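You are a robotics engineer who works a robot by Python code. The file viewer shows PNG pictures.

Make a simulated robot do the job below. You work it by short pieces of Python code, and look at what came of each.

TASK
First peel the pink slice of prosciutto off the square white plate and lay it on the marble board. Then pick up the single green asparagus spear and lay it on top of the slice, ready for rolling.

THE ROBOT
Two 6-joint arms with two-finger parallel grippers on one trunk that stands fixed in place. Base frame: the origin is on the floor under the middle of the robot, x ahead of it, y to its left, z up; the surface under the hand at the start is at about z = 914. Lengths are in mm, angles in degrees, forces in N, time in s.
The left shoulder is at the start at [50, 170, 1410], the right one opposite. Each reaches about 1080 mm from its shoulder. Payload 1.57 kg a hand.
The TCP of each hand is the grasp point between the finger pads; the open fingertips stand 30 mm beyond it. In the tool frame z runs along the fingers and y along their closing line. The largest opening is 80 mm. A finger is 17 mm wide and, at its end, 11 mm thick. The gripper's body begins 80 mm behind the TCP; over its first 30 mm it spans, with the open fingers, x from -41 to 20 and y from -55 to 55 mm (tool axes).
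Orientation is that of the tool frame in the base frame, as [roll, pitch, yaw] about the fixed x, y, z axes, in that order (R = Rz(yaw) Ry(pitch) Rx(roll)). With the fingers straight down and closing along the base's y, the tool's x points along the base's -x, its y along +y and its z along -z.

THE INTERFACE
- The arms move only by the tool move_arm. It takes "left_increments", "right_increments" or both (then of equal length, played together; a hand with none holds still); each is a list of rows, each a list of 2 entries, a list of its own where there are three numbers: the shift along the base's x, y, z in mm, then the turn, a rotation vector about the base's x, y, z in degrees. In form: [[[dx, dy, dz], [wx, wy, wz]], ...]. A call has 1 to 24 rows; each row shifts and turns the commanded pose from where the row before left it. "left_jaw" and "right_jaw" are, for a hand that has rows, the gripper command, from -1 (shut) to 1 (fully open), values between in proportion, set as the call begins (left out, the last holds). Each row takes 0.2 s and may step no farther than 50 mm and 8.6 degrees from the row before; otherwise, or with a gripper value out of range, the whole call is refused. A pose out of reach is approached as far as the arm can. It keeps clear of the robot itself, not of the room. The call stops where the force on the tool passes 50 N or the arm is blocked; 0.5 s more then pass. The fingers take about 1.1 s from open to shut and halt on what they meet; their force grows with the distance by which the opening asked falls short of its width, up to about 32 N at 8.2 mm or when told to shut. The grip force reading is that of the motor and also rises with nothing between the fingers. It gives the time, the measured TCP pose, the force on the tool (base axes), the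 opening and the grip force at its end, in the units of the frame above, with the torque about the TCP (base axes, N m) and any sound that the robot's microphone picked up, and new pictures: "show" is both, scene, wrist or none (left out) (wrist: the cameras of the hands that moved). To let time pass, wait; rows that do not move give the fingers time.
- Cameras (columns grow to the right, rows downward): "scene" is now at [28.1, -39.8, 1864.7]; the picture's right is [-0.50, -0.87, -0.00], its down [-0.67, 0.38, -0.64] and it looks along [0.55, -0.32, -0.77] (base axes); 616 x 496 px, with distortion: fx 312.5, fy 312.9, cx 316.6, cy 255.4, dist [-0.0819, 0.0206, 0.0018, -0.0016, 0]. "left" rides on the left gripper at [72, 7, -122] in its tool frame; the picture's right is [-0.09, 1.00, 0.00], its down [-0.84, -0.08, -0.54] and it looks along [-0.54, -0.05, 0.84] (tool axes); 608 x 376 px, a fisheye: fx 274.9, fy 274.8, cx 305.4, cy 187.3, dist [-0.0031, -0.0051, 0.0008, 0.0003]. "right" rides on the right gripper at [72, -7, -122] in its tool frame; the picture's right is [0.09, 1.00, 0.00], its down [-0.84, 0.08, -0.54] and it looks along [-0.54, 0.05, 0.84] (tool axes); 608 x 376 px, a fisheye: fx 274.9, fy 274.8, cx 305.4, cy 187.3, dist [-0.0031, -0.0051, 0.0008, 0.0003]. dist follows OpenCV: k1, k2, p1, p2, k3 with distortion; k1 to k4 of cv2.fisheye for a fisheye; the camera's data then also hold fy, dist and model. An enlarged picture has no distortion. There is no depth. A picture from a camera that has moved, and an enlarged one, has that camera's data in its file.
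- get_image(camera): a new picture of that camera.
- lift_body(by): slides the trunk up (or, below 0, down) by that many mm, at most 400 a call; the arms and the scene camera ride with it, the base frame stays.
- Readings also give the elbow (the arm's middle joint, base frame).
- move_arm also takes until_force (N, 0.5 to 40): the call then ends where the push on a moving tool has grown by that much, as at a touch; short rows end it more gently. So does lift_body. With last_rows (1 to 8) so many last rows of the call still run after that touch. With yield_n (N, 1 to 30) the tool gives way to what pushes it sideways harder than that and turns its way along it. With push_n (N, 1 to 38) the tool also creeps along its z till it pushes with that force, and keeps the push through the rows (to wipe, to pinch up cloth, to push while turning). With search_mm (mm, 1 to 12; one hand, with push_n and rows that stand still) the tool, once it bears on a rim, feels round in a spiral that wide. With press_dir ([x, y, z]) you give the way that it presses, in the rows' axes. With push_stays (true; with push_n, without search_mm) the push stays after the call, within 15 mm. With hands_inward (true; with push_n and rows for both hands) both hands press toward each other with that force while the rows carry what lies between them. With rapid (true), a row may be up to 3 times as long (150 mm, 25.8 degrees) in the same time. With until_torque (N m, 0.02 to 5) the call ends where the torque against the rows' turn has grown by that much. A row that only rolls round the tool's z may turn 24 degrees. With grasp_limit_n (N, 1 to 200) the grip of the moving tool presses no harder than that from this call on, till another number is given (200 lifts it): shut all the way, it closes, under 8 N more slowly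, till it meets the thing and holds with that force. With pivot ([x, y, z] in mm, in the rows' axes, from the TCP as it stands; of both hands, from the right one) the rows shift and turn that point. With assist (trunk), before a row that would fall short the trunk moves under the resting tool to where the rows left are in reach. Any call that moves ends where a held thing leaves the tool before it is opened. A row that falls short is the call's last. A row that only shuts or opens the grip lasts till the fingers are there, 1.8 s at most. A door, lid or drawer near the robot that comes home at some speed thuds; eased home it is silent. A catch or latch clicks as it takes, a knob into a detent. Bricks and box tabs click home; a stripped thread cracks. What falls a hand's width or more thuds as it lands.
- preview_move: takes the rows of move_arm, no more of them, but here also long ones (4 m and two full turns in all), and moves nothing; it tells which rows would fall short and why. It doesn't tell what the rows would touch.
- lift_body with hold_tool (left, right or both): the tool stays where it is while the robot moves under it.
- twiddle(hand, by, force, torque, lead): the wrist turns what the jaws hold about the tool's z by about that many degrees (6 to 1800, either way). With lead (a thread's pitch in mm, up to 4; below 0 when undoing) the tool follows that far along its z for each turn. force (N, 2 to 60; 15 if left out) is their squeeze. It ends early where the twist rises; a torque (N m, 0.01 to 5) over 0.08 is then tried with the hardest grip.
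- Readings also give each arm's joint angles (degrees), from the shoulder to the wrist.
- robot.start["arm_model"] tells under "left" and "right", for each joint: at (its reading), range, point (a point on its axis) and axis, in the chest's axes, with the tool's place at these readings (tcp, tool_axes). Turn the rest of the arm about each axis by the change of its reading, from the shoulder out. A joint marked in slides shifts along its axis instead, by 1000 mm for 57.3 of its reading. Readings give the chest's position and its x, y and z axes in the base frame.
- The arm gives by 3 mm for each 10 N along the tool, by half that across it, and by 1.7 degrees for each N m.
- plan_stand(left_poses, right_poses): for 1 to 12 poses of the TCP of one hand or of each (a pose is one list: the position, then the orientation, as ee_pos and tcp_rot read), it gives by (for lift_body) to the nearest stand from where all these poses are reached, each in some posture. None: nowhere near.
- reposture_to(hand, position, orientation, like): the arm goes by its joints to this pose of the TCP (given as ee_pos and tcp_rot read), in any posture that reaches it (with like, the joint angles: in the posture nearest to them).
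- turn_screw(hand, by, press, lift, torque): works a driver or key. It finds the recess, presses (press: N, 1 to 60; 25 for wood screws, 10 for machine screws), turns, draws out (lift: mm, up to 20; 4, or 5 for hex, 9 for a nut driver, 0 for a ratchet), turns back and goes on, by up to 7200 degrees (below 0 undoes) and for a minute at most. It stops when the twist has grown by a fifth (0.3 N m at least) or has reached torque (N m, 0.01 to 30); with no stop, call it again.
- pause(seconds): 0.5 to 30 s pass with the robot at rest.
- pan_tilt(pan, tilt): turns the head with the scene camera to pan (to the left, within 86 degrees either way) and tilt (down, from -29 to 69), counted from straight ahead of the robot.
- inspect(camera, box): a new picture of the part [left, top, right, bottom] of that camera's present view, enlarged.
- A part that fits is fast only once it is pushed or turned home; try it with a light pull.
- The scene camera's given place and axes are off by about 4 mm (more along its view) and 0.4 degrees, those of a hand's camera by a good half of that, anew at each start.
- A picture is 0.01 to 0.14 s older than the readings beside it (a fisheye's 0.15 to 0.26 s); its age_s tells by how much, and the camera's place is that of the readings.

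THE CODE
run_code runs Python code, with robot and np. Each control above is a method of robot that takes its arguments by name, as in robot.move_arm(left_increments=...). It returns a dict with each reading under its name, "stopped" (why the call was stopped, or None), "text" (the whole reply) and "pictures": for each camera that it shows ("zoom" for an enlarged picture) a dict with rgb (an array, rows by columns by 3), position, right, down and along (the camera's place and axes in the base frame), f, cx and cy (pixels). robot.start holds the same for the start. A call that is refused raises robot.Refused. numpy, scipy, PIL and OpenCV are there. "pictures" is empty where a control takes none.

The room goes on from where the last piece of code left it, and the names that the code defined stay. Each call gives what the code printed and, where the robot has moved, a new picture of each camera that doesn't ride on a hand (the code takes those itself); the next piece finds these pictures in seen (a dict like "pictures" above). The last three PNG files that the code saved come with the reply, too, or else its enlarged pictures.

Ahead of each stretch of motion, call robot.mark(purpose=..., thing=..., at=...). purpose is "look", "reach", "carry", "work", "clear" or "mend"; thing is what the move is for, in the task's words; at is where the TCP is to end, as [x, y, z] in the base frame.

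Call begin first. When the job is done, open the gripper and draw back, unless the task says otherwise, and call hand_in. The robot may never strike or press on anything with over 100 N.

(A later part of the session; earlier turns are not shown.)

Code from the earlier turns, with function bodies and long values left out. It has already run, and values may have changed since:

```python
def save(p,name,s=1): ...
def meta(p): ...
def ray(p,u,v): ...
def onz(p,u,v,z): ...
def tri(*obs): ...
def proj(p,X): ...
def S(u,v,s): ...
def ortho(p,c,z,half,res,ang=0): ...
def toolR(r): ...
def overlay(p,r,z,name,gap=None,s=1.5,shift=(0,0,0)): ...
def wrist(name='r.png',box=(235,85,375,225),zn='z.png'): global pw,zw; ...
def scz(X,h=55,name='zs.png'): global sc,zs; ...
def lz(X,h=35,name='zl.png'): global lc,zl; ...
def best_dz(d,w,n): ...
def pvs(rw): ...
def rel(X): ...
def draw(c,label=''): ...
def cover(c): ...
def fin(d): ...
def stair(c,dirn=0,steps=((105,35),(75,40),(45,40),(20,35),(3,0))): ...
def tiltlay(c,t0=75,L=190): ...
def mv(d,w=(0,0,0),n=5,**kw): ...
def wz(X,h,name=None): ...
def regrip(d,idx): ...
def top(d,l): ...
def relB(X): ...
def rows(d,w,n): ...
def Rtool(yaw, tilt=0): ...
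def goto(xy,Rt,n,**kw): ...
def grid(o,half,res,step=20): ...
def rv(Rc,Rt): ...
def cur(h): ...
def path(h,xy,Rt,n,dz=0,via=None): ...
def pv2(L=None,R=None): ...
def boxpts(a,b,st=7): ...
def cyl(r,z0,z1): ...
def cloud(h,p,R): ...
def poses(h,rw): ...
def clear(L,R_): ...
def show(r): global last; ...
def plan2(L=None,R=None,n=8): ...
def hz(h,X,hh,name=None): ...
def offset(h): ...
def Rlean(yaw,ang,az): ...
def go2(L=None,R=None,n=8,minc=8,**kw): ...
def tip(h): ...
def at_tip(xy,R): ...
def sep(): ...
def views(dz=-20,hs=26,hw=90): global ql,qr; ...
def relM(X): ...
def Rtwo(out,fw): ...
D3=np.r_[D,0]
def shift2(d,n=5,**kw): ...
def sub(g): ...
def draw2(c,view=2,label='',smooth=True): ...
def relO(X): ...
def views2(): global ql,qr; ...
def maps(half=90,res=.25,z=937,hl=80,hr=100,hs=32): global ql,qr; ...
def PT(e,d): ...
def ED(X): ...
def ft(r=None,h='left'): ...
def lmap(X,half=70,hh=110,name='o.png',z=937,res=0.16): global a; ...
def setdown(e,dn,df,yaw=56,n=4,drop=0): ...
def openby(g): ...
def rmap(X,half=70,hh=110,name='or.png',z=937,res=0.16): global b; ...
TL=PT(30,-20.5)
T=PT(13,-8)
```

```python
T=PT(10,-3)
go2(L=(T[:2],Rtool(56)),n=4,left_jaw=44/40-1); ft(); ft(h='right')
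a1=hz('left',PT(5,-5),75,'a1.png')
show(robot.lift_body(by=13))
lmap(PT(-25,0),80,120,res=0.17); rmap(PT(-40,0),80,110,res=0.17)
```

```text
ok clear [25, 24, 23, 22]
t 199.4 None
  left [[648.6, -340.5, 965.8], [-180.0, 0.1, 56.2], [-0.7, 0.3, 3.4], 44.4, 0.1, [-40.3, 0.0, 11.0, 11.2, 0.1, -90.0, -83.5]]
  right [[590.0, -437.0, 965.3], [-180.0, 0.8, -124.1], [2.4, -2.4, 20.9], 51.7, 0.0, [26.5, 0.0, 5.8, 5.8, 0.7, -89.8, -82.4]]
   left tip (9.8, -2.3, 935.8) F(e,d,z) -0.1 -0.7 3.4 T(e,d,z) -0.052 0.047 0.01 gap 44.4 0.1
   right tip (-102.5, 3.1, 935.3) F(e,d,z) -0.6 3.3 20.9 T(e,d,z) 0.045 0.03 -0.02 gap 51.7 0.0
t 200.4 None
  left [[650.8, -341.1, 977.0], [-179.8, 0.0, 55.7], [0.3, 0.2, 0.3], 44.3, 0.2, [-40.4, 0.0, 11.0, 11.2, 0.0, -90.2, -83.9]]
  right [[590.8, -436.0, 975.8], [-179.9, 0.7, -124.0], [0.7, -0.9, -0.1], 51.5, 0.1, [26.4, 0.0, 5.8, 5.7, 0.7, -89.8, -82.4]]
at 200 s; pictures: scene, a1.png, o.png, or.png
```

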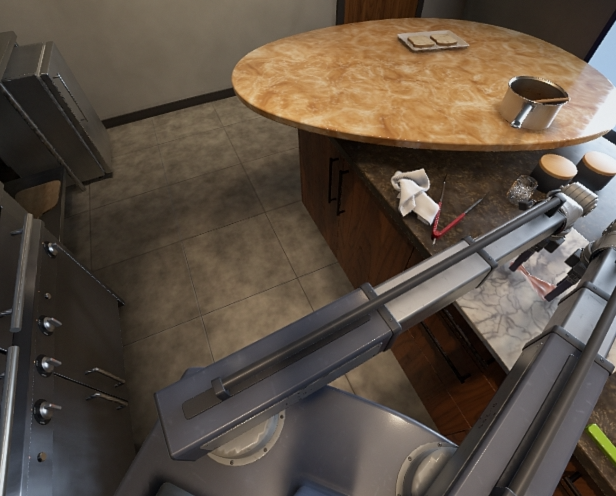

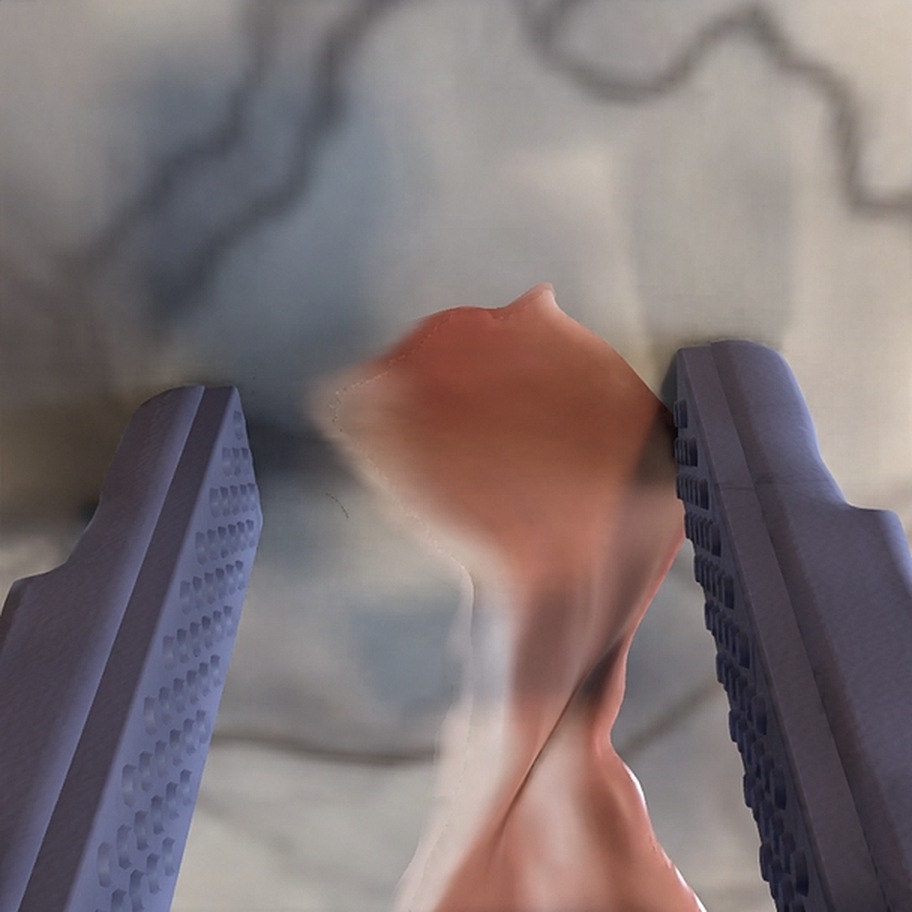

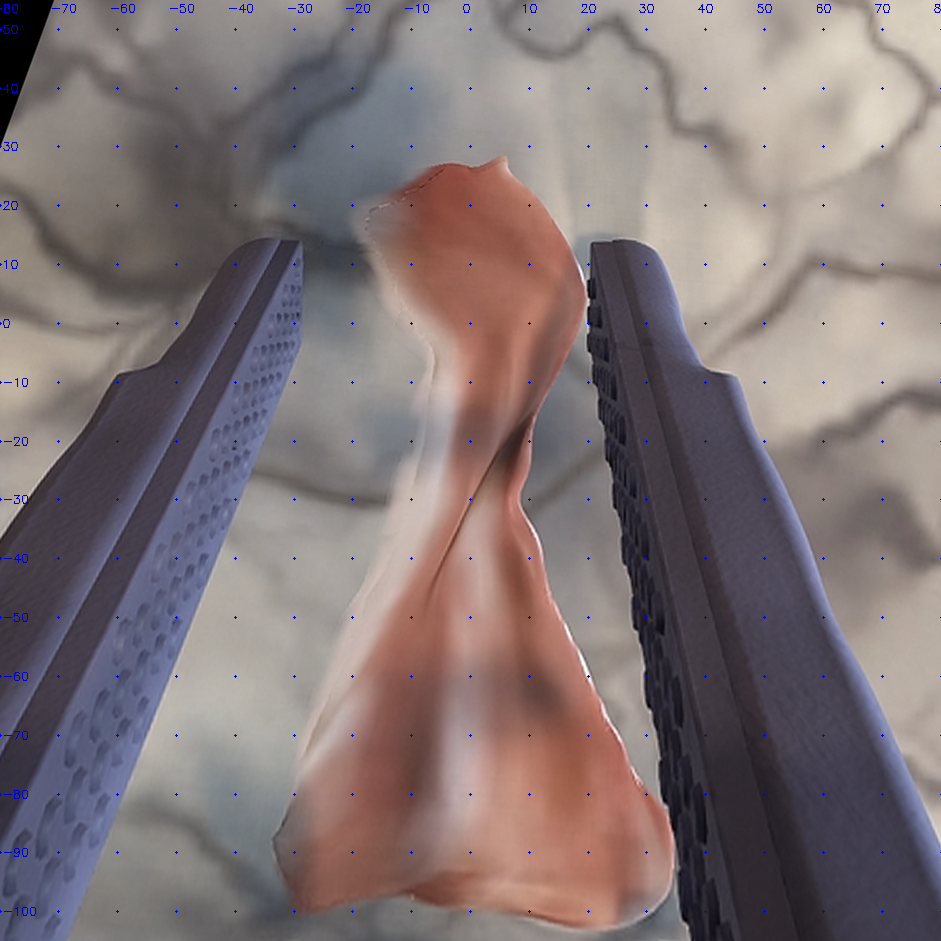

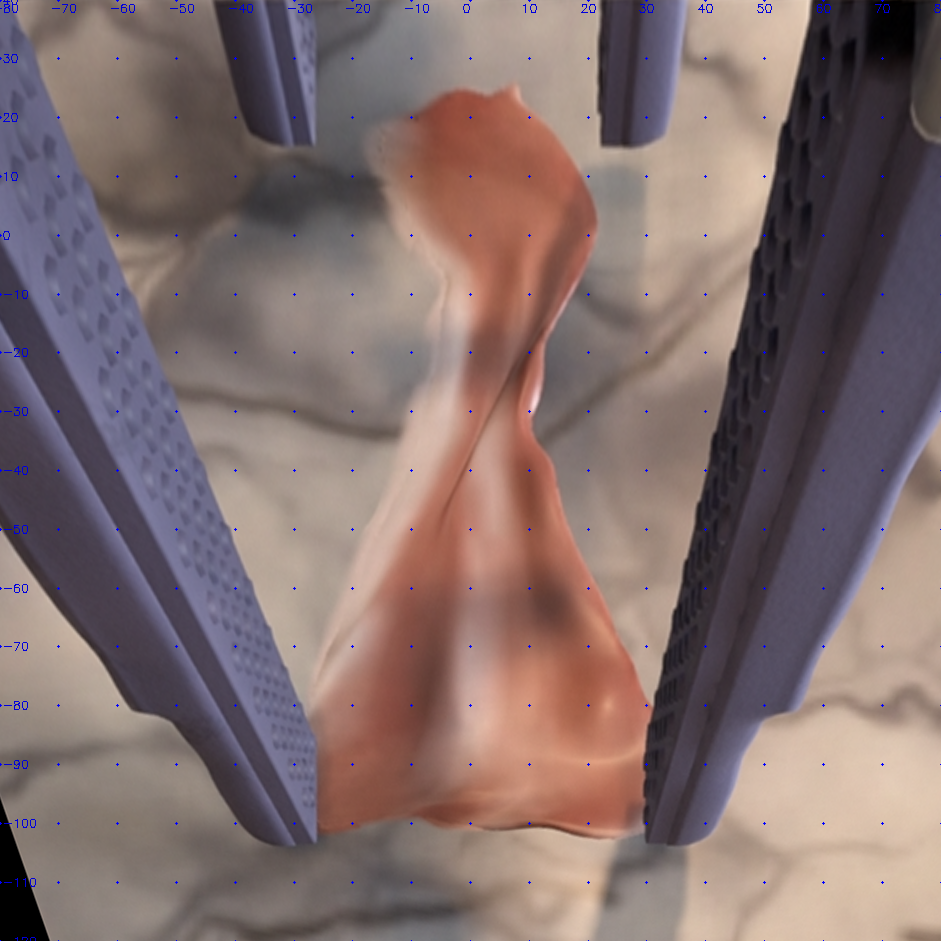

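```python
T=PT(-28,0.3)
robot.mark(purpose='mend',thing='pink slice of prosciutto',at=[float(T[0]),float(T[1]),965.3])
go2(L=(T[:2],Rtool(52)),R=at_tip(PT(-108,2),Rlean(236,18,236)),n=8,left_jaw=13/40-1)
show(robot.lift_body(by=-14,until_force=10)); ft(); ft(h='right')
a1=hz('left',PT(-30,0),45,'a1.png'); b2=hz('right',PT(-30,0),40,'b2.png')
```

```text
ok clear [22, 27, 31, 31, 31, 31, 31, 31]
t 202.7 None
  left [[629.6, -373.2, 977.5], [-179.8, -0.1, 52.3], [0.0, -0.4, 0.2], 14.3, 0.0, [-43.2, 0.0, 11.2, 11.4, 0.0, -90.1, -84.5]]
  right [[579.6, -449.4, 987.4], [-179.9, 18.0, -123.9], [-0.3, -0.5, -1.2], 51.5, 0.1, [34.2, 0.0, 5.5, 5.5, 17.9, -89.9, -90.3]]
t 204.3 the force on the tool changed by as much as was asked; the commanded pose is now the measured one
  left [[629.7, -374.6, 966.5], [179.6, -0.1, 52.4], [0.8, -0.6, 9.4], 11.7, 0.8, [-43.2, 0.0, 11.2, 11.3, -0.1, -89.6, -84.4]]
  right [[580.4, -449.2, 976.8], [-179.8, 18.0, -123.9], [0.2, -0.4, 0.7], 51.5, 0.0, [34.2, 0.0, 5.6, 5.6, 17.9, -89.9, -90.2]]
   left tip (-28.9, 1.3, 936.5) F(e,d,z) -0.1 1.0 9.4 T(e,d,z) -0.103 0.009 -0.02 gap 11.7 0.8
   right tip (-109.1, 2.0, 948.3) F(e,d,z) -0.2 0.4 0.7 T(e,d,z) 0.025 0.019 -0.03 gap 51.5 0.0
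at 204 s; pictures: scene, a1.png, b2.png
```

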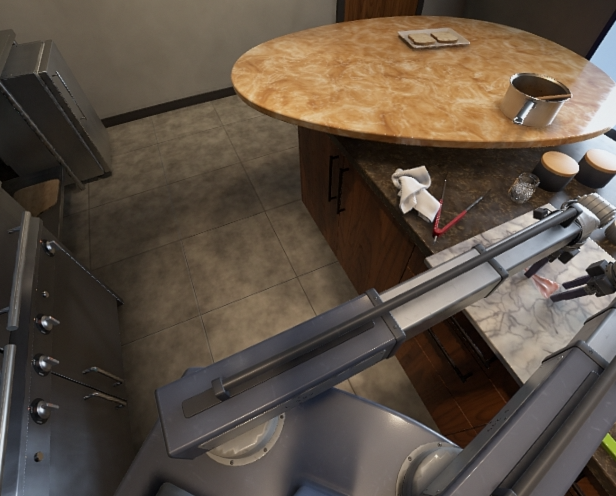

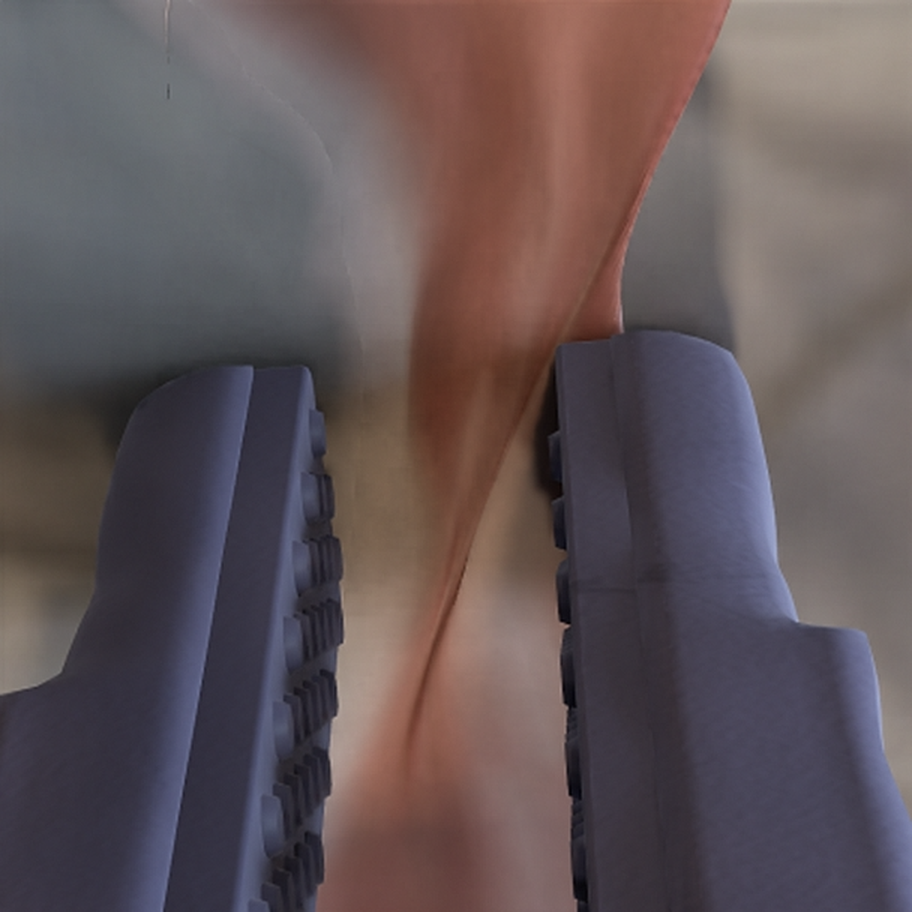

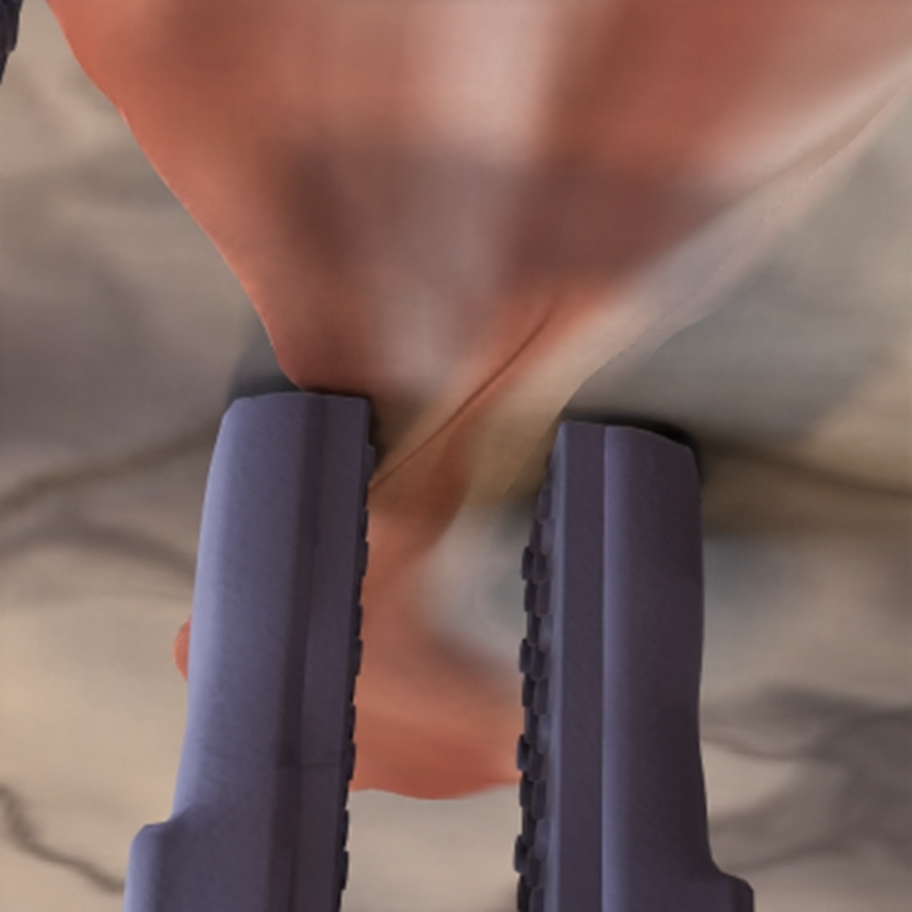

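```python
t0=tip('left')
go2(L=at_tip(t0+0.0*D3,Rtool(52,-2.2)),n=2); ft()
go2(L=at_tip(t0,Rtool(52,-1.2)),n=4,left_jaw=26/40-1); ft()
a1=hz('left',PT(-30,0),60,'a1.png'); b2=hz('right',PT(-30,0),50,'b2.png')
```

```text
ok clear [31, 31]
t 204.9 None
  left [[627.7, -372.6, 966.1], [178.3, -0.1, 51.8], [0.0, -0.5, 8.4], 12.5, 0.1, [-43.2, 0.0, 11.0, 11.1, -0.2, -88.3, -84.8]]
  right [[580.3, -449.0, 976.7], [-179.8, 18.0, -123.9], [-0.4, 0.3, -0.1], 51.5, 0.0, [34.2, 0.0, 5.6, 5.6, 17.9, -89.9, -90.2]]
   left tip (-28.4, -0.8, 936.1) F(e,d,z) -0.4 0.3 8.4 T(e,d,z) 0.019 -0.025 0.01 gap 12.5 0.1
ok clear [31, 31, 31, 31]
t 206.6 None
  left [[628.8, -374.8, 966.0], [179.0, 0.3, 52.5], [0.5, 0.8, 8.9], 25.5, 0.0, [-43.1, 0.0, 11.1, 11.3, 0.2, -89.0, -84.5]]
  right [[580.3, -449.0, 976.8], [-179.8, 18.0, -123.9], [-0.6, -0.3, 1.1], 51.5, 0.2, [34.2, 0.0, 5.6, 5.6, 17.9, -89.9, -90.2]]
   left tip (-29.8, 1.0, 936.0) F(e,d,z) 0.9 -0.0 8.9 T(e,d,z) 0.094 -0.003 -0.04 gap 25.5 0.0
at 207 s; pictures: scene, a1.png, b2.png
```

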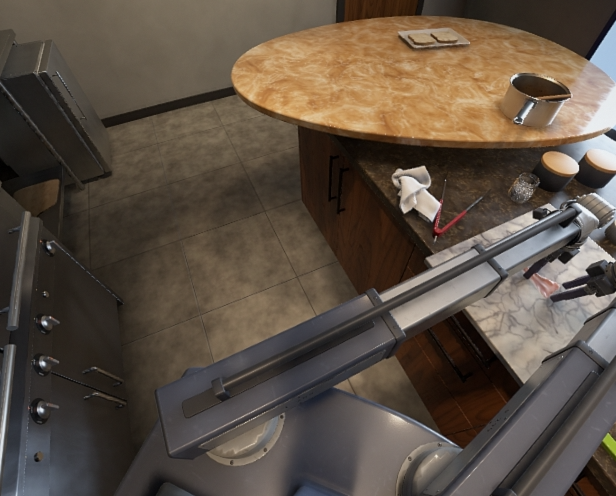

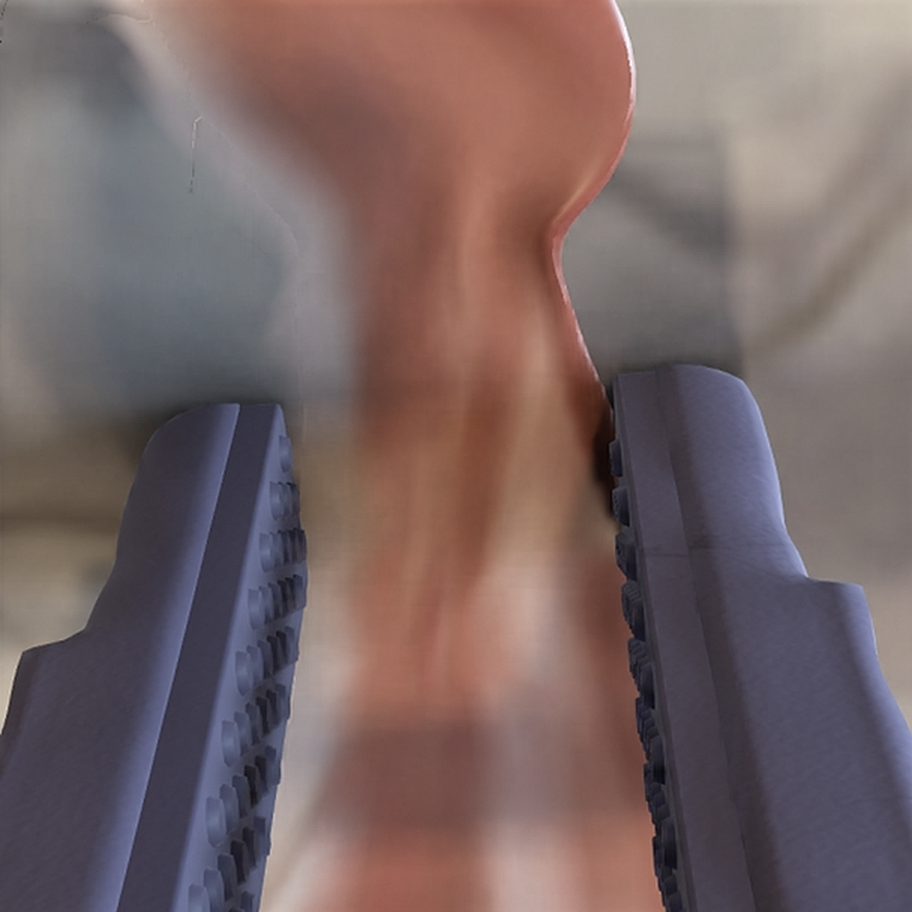

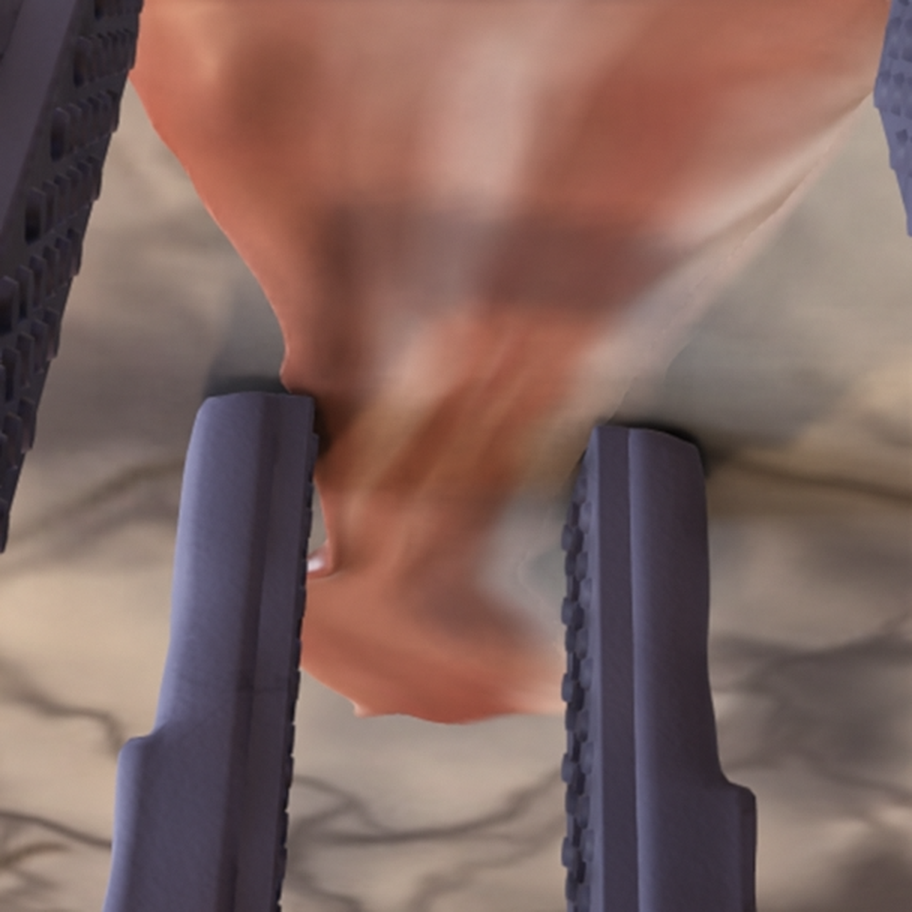

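```python
go2(L=at_tip(t0,Rtool(52,-0.4)),n=4,left_jaw=48/40-1); ft()
a1=hz('left',PT(-30,0),95,'a1.png'); rmap(PT(-40,0),80,110,res=0.17)
```

```text
ok clear [31, 31, 31, 31]
t 207.8 None
  left [[630.5, -374.9, 965.4], [179.4, 0.2, 51.7], [1.6, -2.6, 11.1], 48.2, 0.1, [-43.1, 0.0, 11.2, 11.3, 0.2, -89.3, -85.1]]
  right [[580.3, -449.1, 976.8], [-179.8, 18.0, -123.9], [0.2, 0.6, 0.2], 51.5, 0.1, [34.2, 0.0, 5.6, 5.6, 17.9, -89.9, -90.2]]
   left tip (-28.9, 2.2, 935.4) F(e,d,z) -1.3 2.8 11.1 T(e,d,z) 0.23 -0.035 -0.01 gap 48.2 0.1
at 208 s; pictures: scene, a1.png, or.png
```

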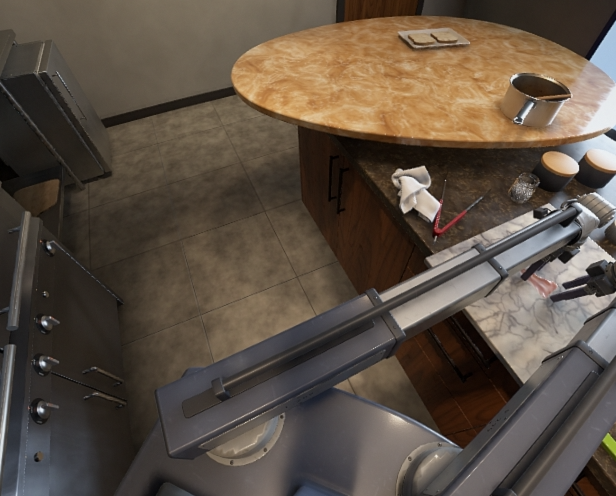

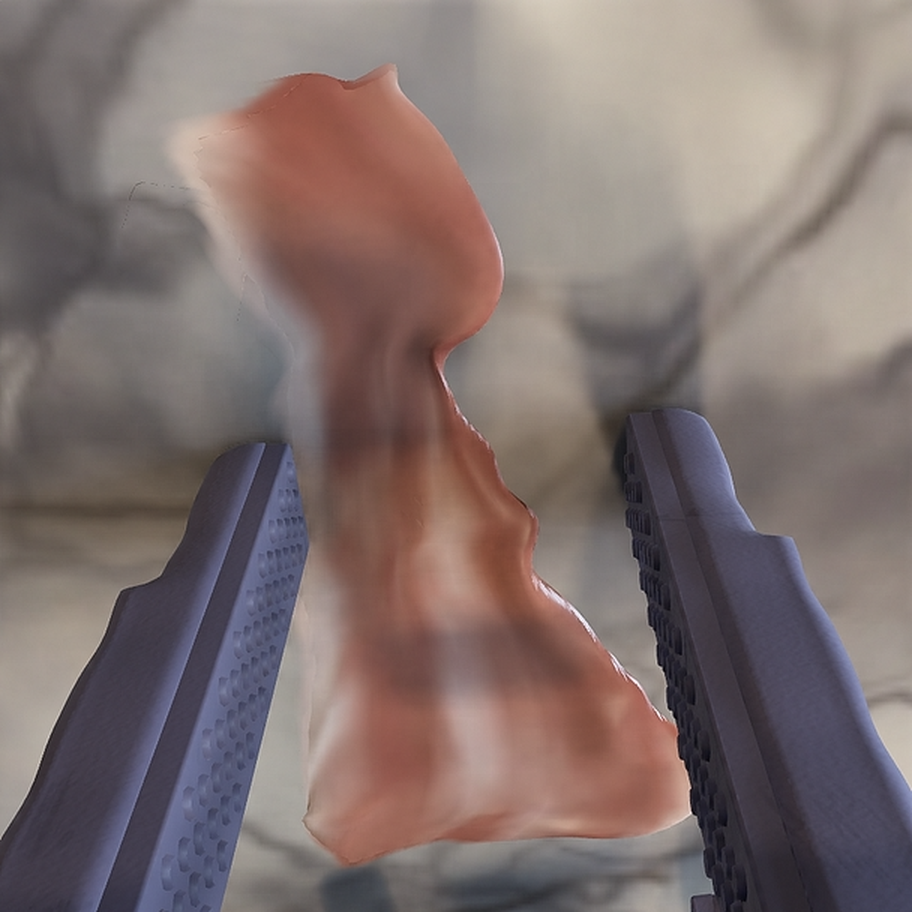

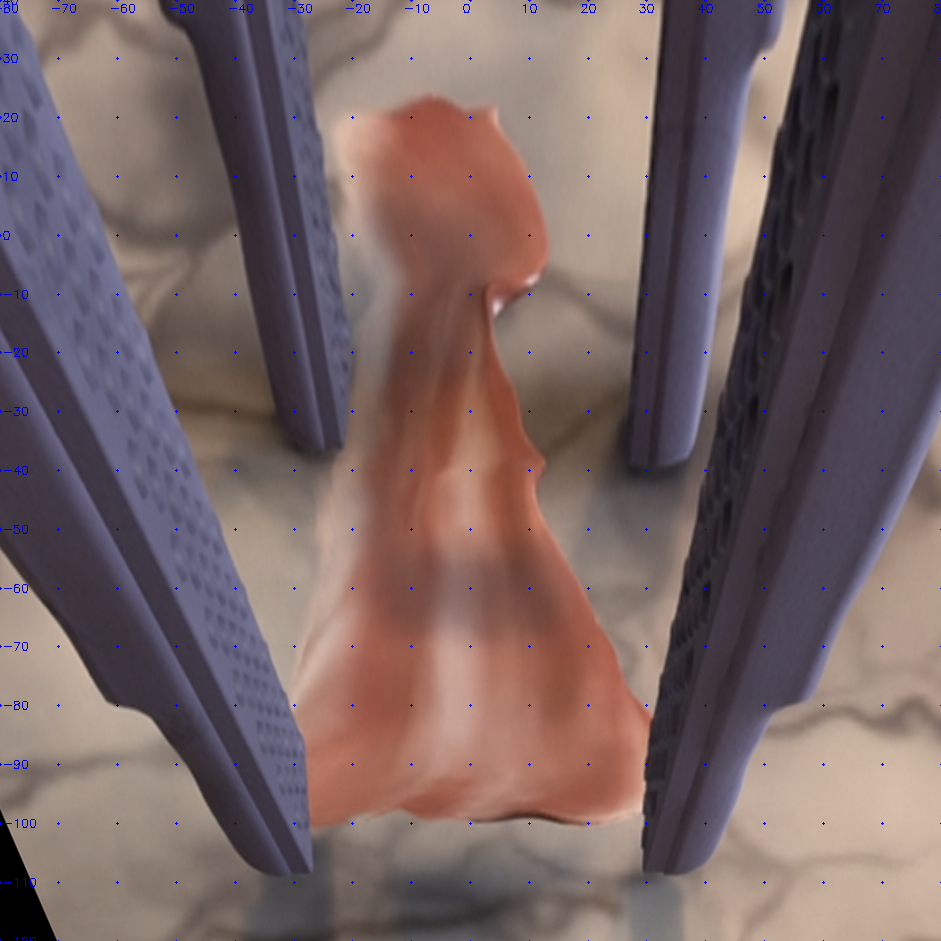

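```python
T=PT(-24,-7.3)
robot.mark(purpose='mend',thing='pink slice of prosciutto',at=[float(T[0]),float(T[1]),965.3])
show(robot.lift_body(by=11))
go2(L=(T[:2],Rtool(54)),n=8,left_jaw=15/40-1)
show(robot.lift_body(by=-14,until_force=15)); ft()
a1=hz('left',PT(-26,-7),50,'a1.png'); b2=hz('right',PT(-26,-7),40,'b2.png')
```

```text
t 208.7 None
  left [[629.7, -375.3, 975.8], [179.2, 0.1, 52.0], [-0.3, -0.8, 0.6], 48.7, 0.0, [-43.1, 0.0, 11.1, 11.3, 0.1, -89.1, -85.0]]
  right [[580.6, -450.1, 986.7], [-179.9, 18.0, -123.9], [0.0, -0.7, 0.6], 51.5, 0.1, [34.2, 0.0, 5.6, 5.6, 17.9, -89.9, -90.2]]
ok clear [32, 32, 34, 35, 36, 37, 38, 38]
t 210.8 None
  left [[625.2, -364.7, 976.2], [179.9, -0.3, 53.7], [0.0, -0.2, -0.8], 19.7, 0.5, [-42.9, 0.0, 10.9, 11.1, -0.3, -89.9, -83.4]]
  right [[580.1, -450.0, 987.5], [-179.9, 18.0, -123.9], [0.8, 0.8, 0.1], 51.5, 0.1, [34.2, 0.0, 5.6, 5.6, 17.9, -89.9, -90.3]]
t 212.4 the force on the tool changed by as much as was asked; the commanded pose is now the measured one
  left [[626.0, -365.5, 966.3], [179.8, -0.5, 53.7], [1.1, -0.2, 9.4], 15.7, 0.7, [-43.0, 0.0, 10.9, 11.1, -0.6, -89.8, -83.3]]
  right [[578.5, -448.1, 976.0], [-179.8, 18.0, -123.9], [1.6, 1.0, -0.5], 51.5, 0.0, [34.2, 0.0, 5.5, 5.5, 17.9, -89.9, -90.2]]
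   left tip (-23.2, -7.0, 936.3) F(e,d,z) 0.4 1.0 9.4 T(e,d,z) -0.119 -0.016 0.02 gap 15.7 0.7
at 213 s; pictures: scene, a1.png, b2.png
```

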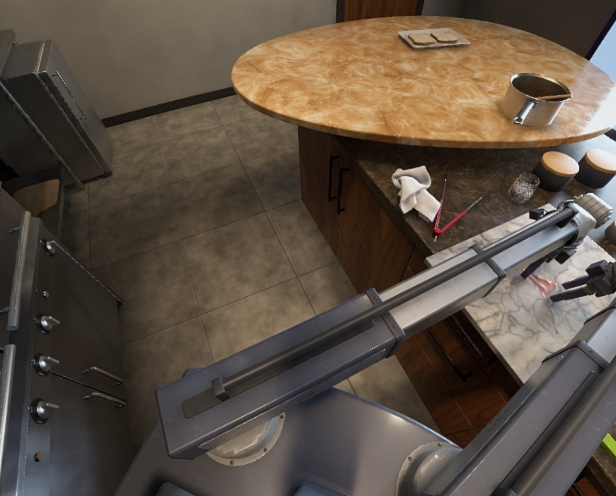

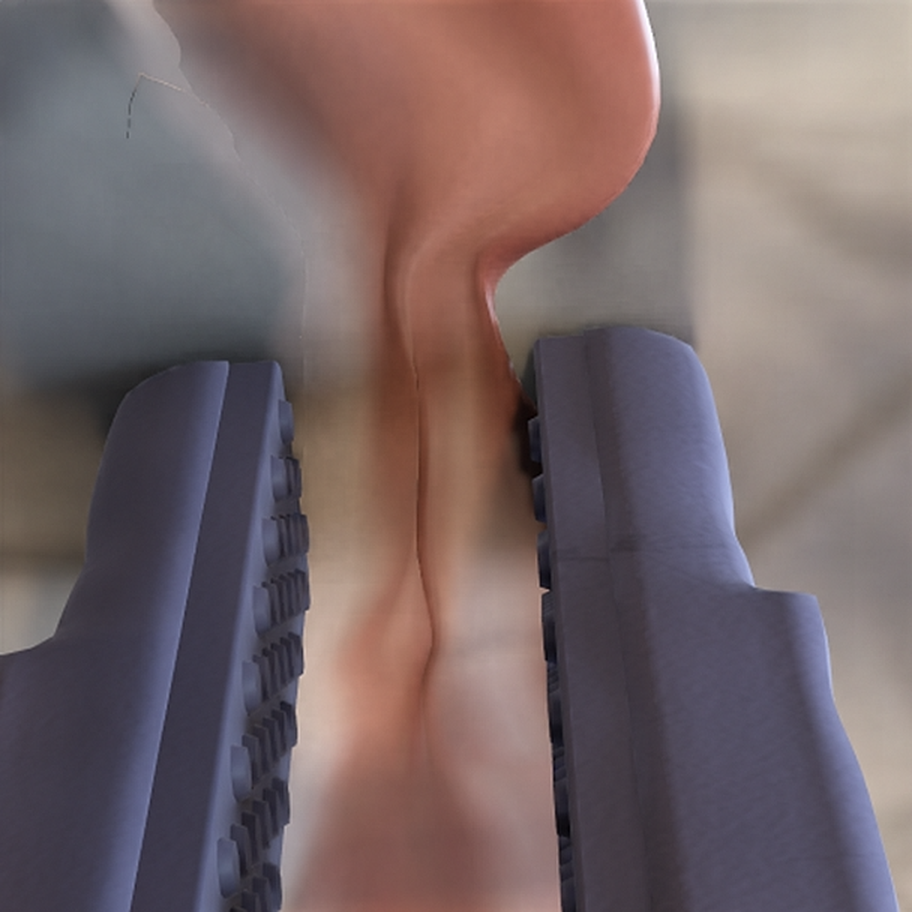

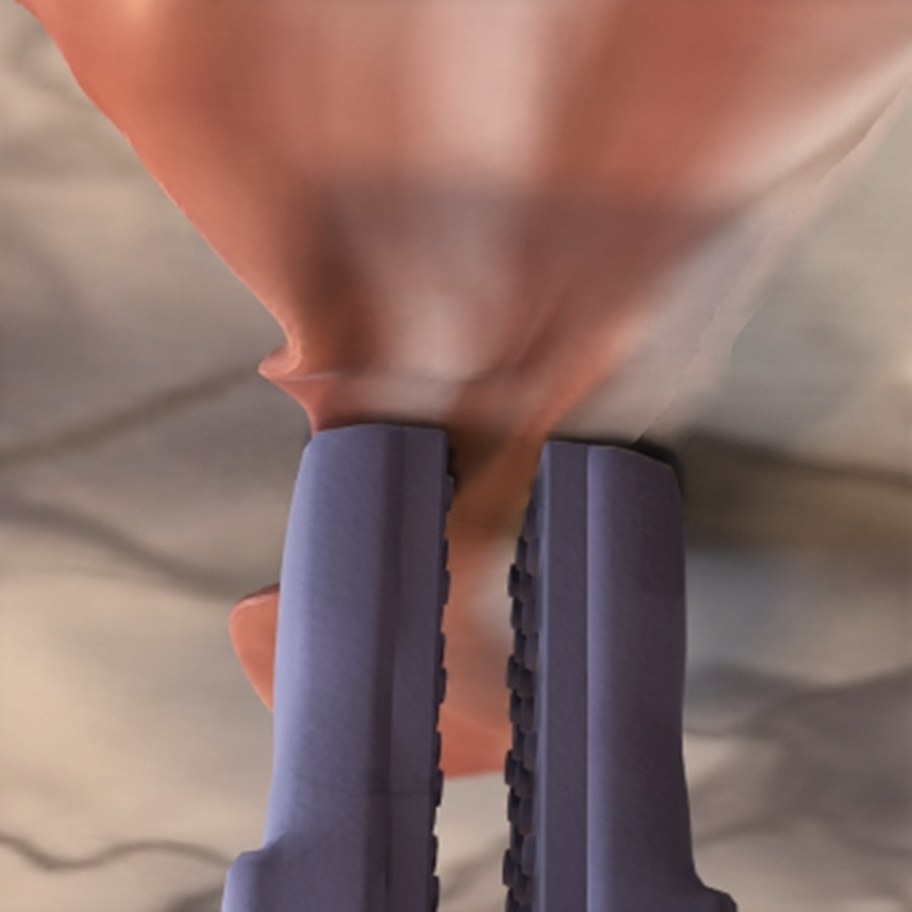

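```python
show(robot.lift_body(by=-1.5)); ft()
openby(28)
a1=hz('left',PT(-26,-7),60,'a1.png'); b2=hz('right',PT(-26,-7),45,'b2.png')
```

```text
t 213.6 None
  left [[624.7, -364.6, 964.6], [179.9, -0.1, 53.7], [-0.8, 0.5, 17.3], 14.7, 0.0, [-42.9, 0.0, 11.0, 11.1, -0.2, -90.0, -83.4]]
  right [[579.8, -448.4, 975.5], [-179.8, 18.0, -123.9], [0.1, 0.1, -0.5], 51.5, 0.1, [34.1, 0.0, 5.5, 5.5, 17.9, -89.9, -90.2]]
   left tip (-23.4, -8.6, 934.6) F(e,d,z) -0.0 -0.9 17.3 T(e,d,z) -0.139 -0.027 0.0 gap 14.7 0.0
t 214.9 None
  left [[624.3, -364.3, 964.6], [179.7, -0.1, 53.7], [-1.8, 1.4, 19.1], 27.6, 0.0, [-42.9, 0.0, 10.9, 11.1, -0.2, -89.7, -83.4]]
  right [[579.8, -448.3, 975.5], [-179.8, 18.0, -123.9], [0.3, -0.5, 0.3], 51.5, 0.0, [34.2, 0.0, 5.5, 5.5, 17.9, -89.9, -90.2]]
   left tip (-23.4, -9.0, 934.6) F(e,d,z) 0.2 -2.3 19.1 T(e,d,z) -0.111 -0.058 0.01 gap 27.6 0.0
at 215 s; pictures: scene, a1.png, b2.png
```

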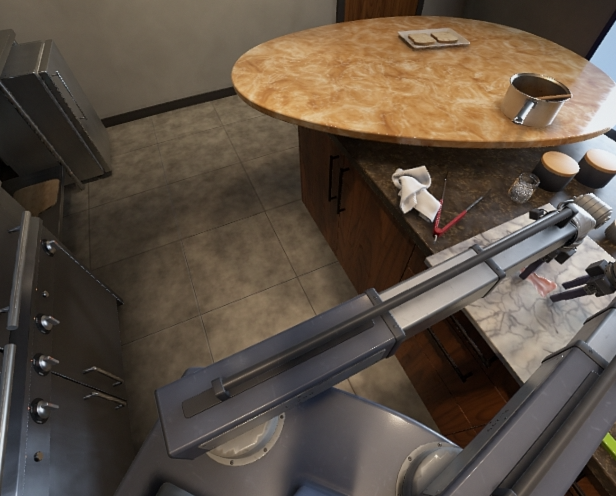

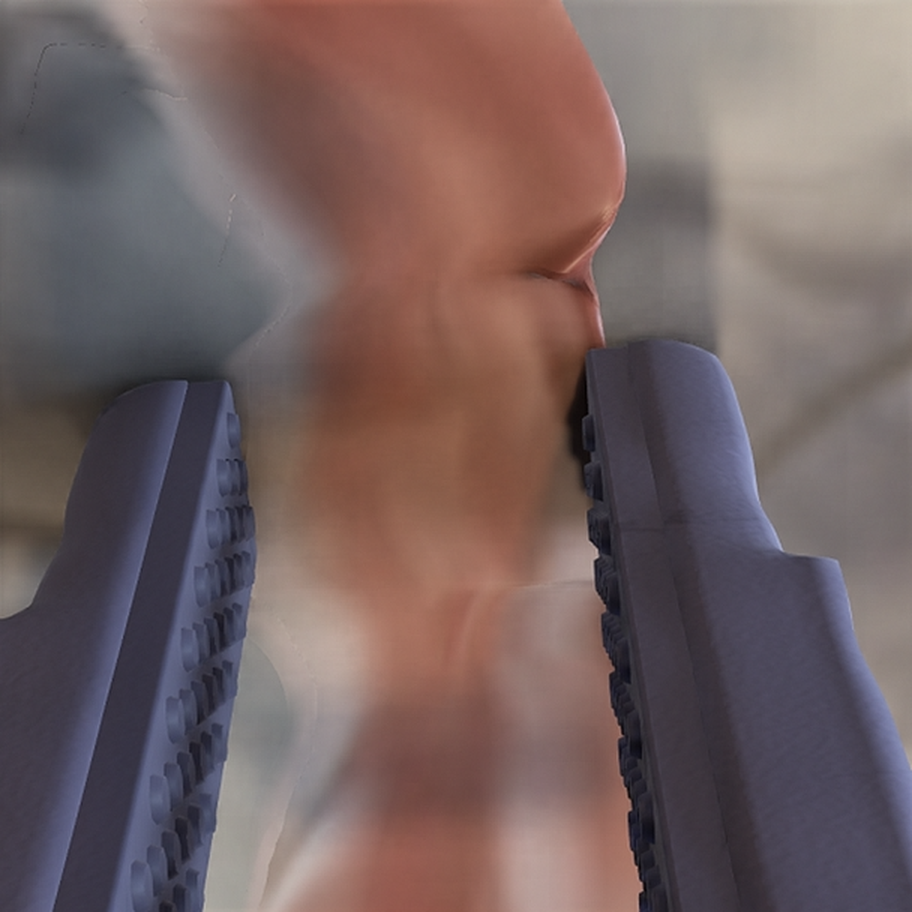

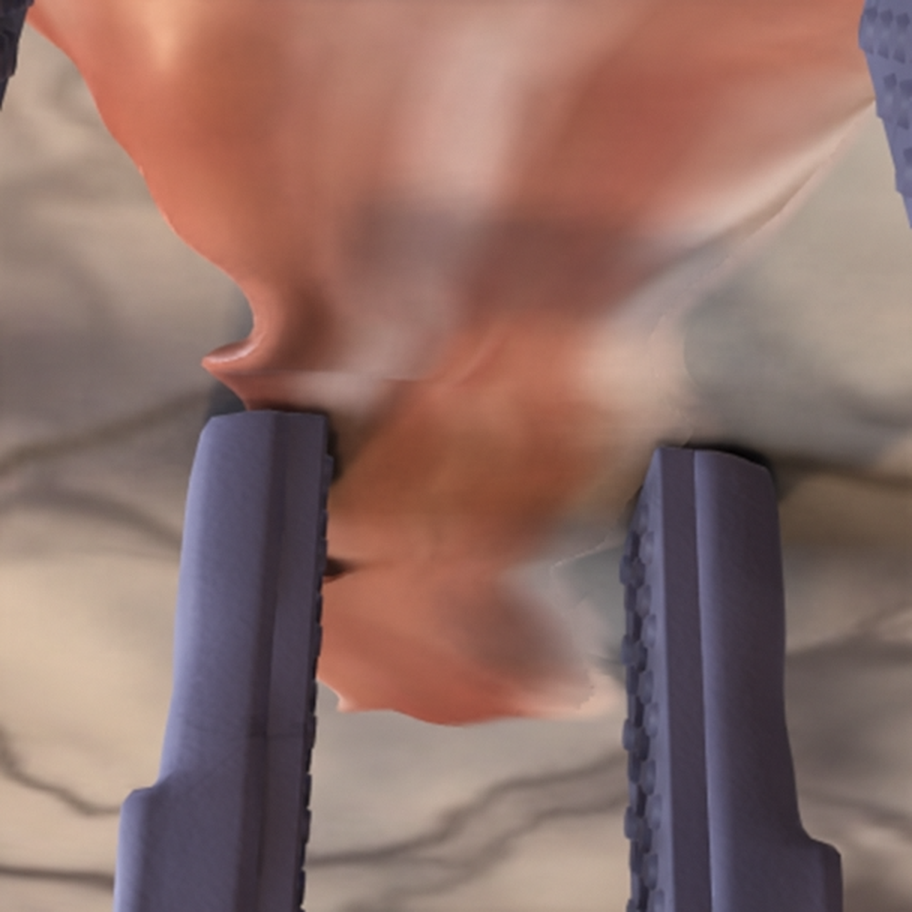

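```python
openby(40)
a1=hz('left',PT(-26,-7),75,'a1.png')
show(robot.lift_body(by=20))
lmap(PT(-38,-3),75,120,res=0.16); rmap(PT(-40,0),80,110,res=0.17)
```

```text
t 216.3 None
  left [[624.6, -364.6, 964.5], [179.5, -0.1, 53.7], [0.8, -0.6, 22.6], 38.7, 0.0, [-42.9, 0.0, 10.9, 11.1, -0.2, -89.7, -83.4]]
  right [[579.8, -448.4, 975.4], [-179.8, 18.0, -123.9], [-0.4, -0.3, -0.3], 51.5, 0.1, [34.1, 0.0, 5.5, 5.5, 17.9, -89.9, -90.2]]
   left tip (-23.5, -8.5, 934.5) F(e,d,z) -0.1 1.0 22.6 T(e,d,z) 0.053 -0.011 0.02 gap 38.7 0.0
t 217.3 None
  left [[626.5, -364.8, 985.0], [179.7, -0.2, 53.6], [-0.3, 0.3, 0.4], 39.5, 0.0, [-43.0, 0.0, 10.9, 11.1, -0.3, -89.7, -83.3]]
  right [[580.2, -448.8, 994.6], [-179.9, 18.0, -123.9], [0.2, -0.3, 0.0], 51.5, 0.0, [34.2, 0.0, 5.5, 5.5, 18.0, -89.9, -90.2]]
at 217 s; pictures: scene, a1.png, o.png, or.png
```

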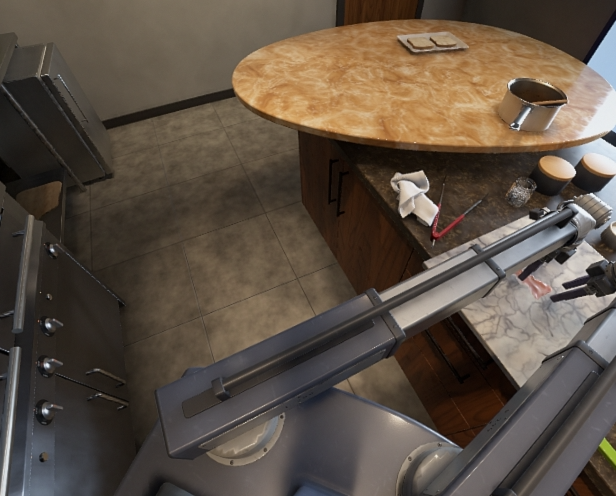

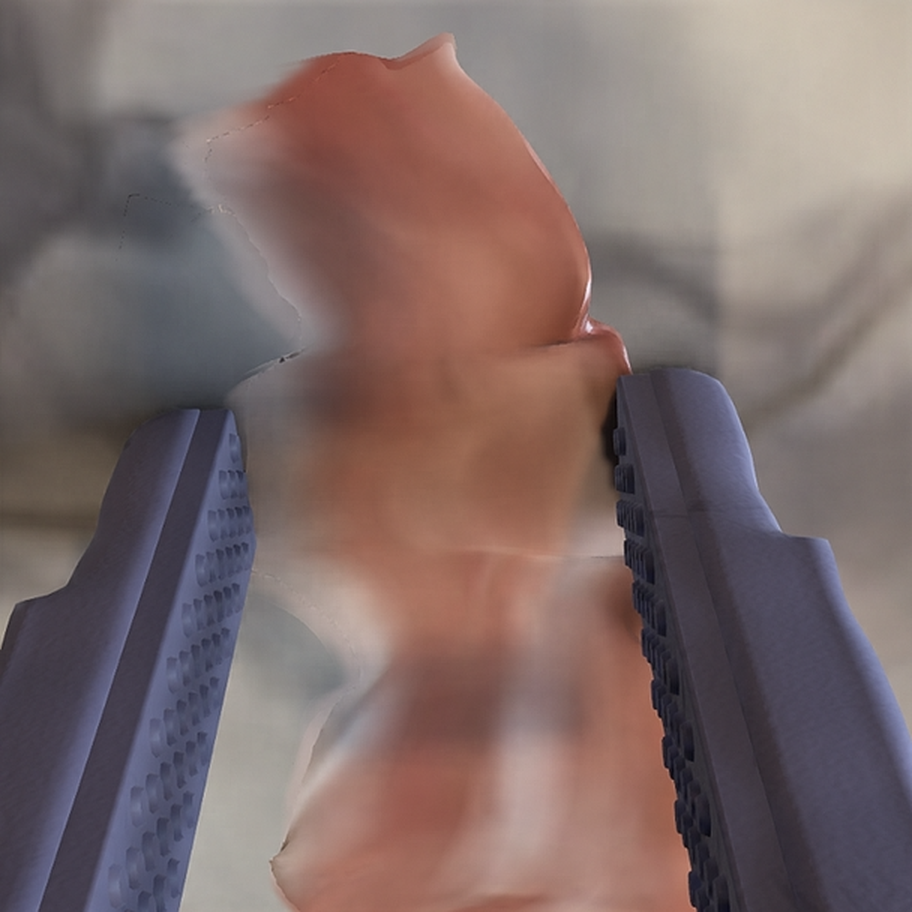

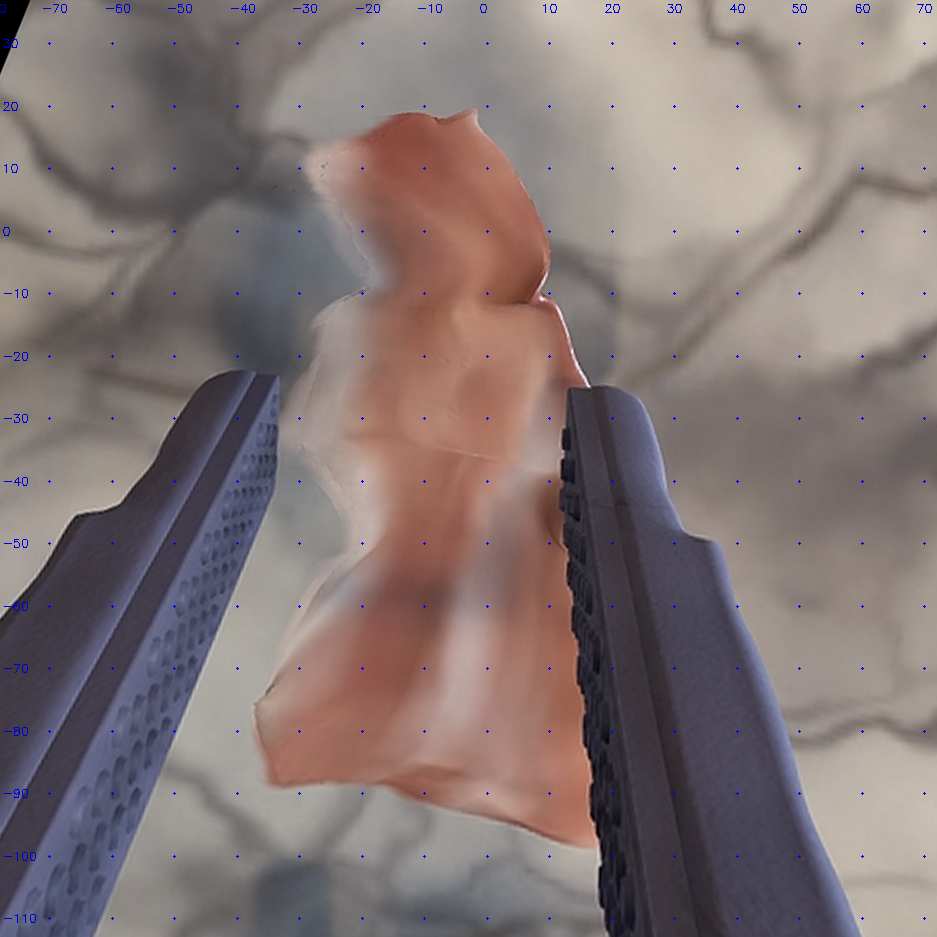

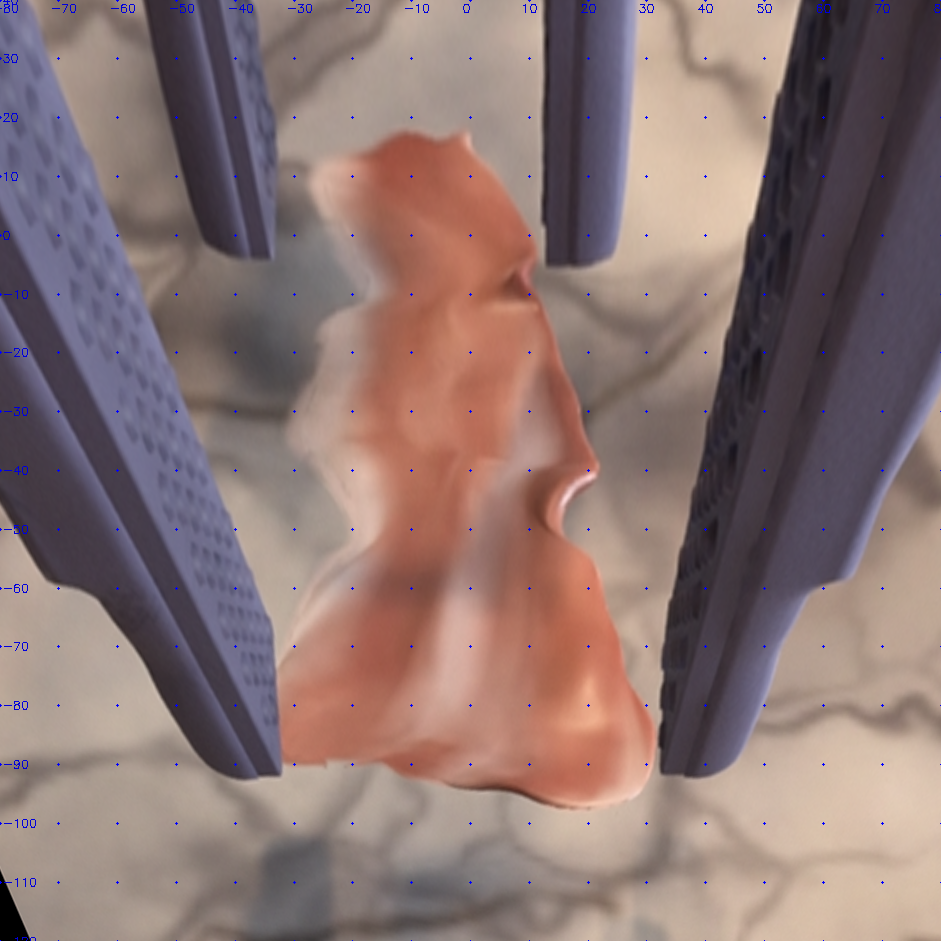

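```python
TL=PT(14,-26); TR=PT(-86,-36)
robot.mark(purpose='mend',thing='pink slice of prosciutto',at=[float(TL[0]),float(TL[1]),965.5])
go2(L=at_tip(TL,Rlean(56,1.0,56)),R=at_tip(TR,Rlean(236,2,236)),n=9,left_jaw=28/40-1,right_jaw=28/40-1)
ft(); ft(h='right')
lmap(PT(-5,-20),50,80,res=0.11); rmap(PT(-70,-25),50,80,res=0.11)
```

```text
ok clear [37, 36, 34, 32, 29, 28, 25, 21, 19]
t 219.6 None
  left [[631.4, -324.9, 983.6], [179.9, 1.0, 56.0], [0.2, 1.5, -0.1], 27.7, 0.1, [-40.1, 0.0, 10.3, 10.4, 1.0, -89.7, -83.9]]
  right [[566.1, -401.8, 984.0], [179.9, 1.9, -124.0], [-0.2, -0.4, 0.0], 27.5, 0.0, [24.9, 0.0, 4.7, 4.7, 1.9, -89.6, -80.9]]
   left tip (12.7, -25.3, 953.6) F(e,d,z) 1.4 -0.7 -0.1 T(e,d,z) 0.003 -0.014 0.03 gap 27.7 0.1
   right tip (-86.1, -36.5, 954.0) F(e,d,z) -0.4 0.1 0.0 T(e,d,z) -0.019 0.025 0.01 gap 27.5 0.0
at 220 s; pictures: scene, o.png, or.png
```

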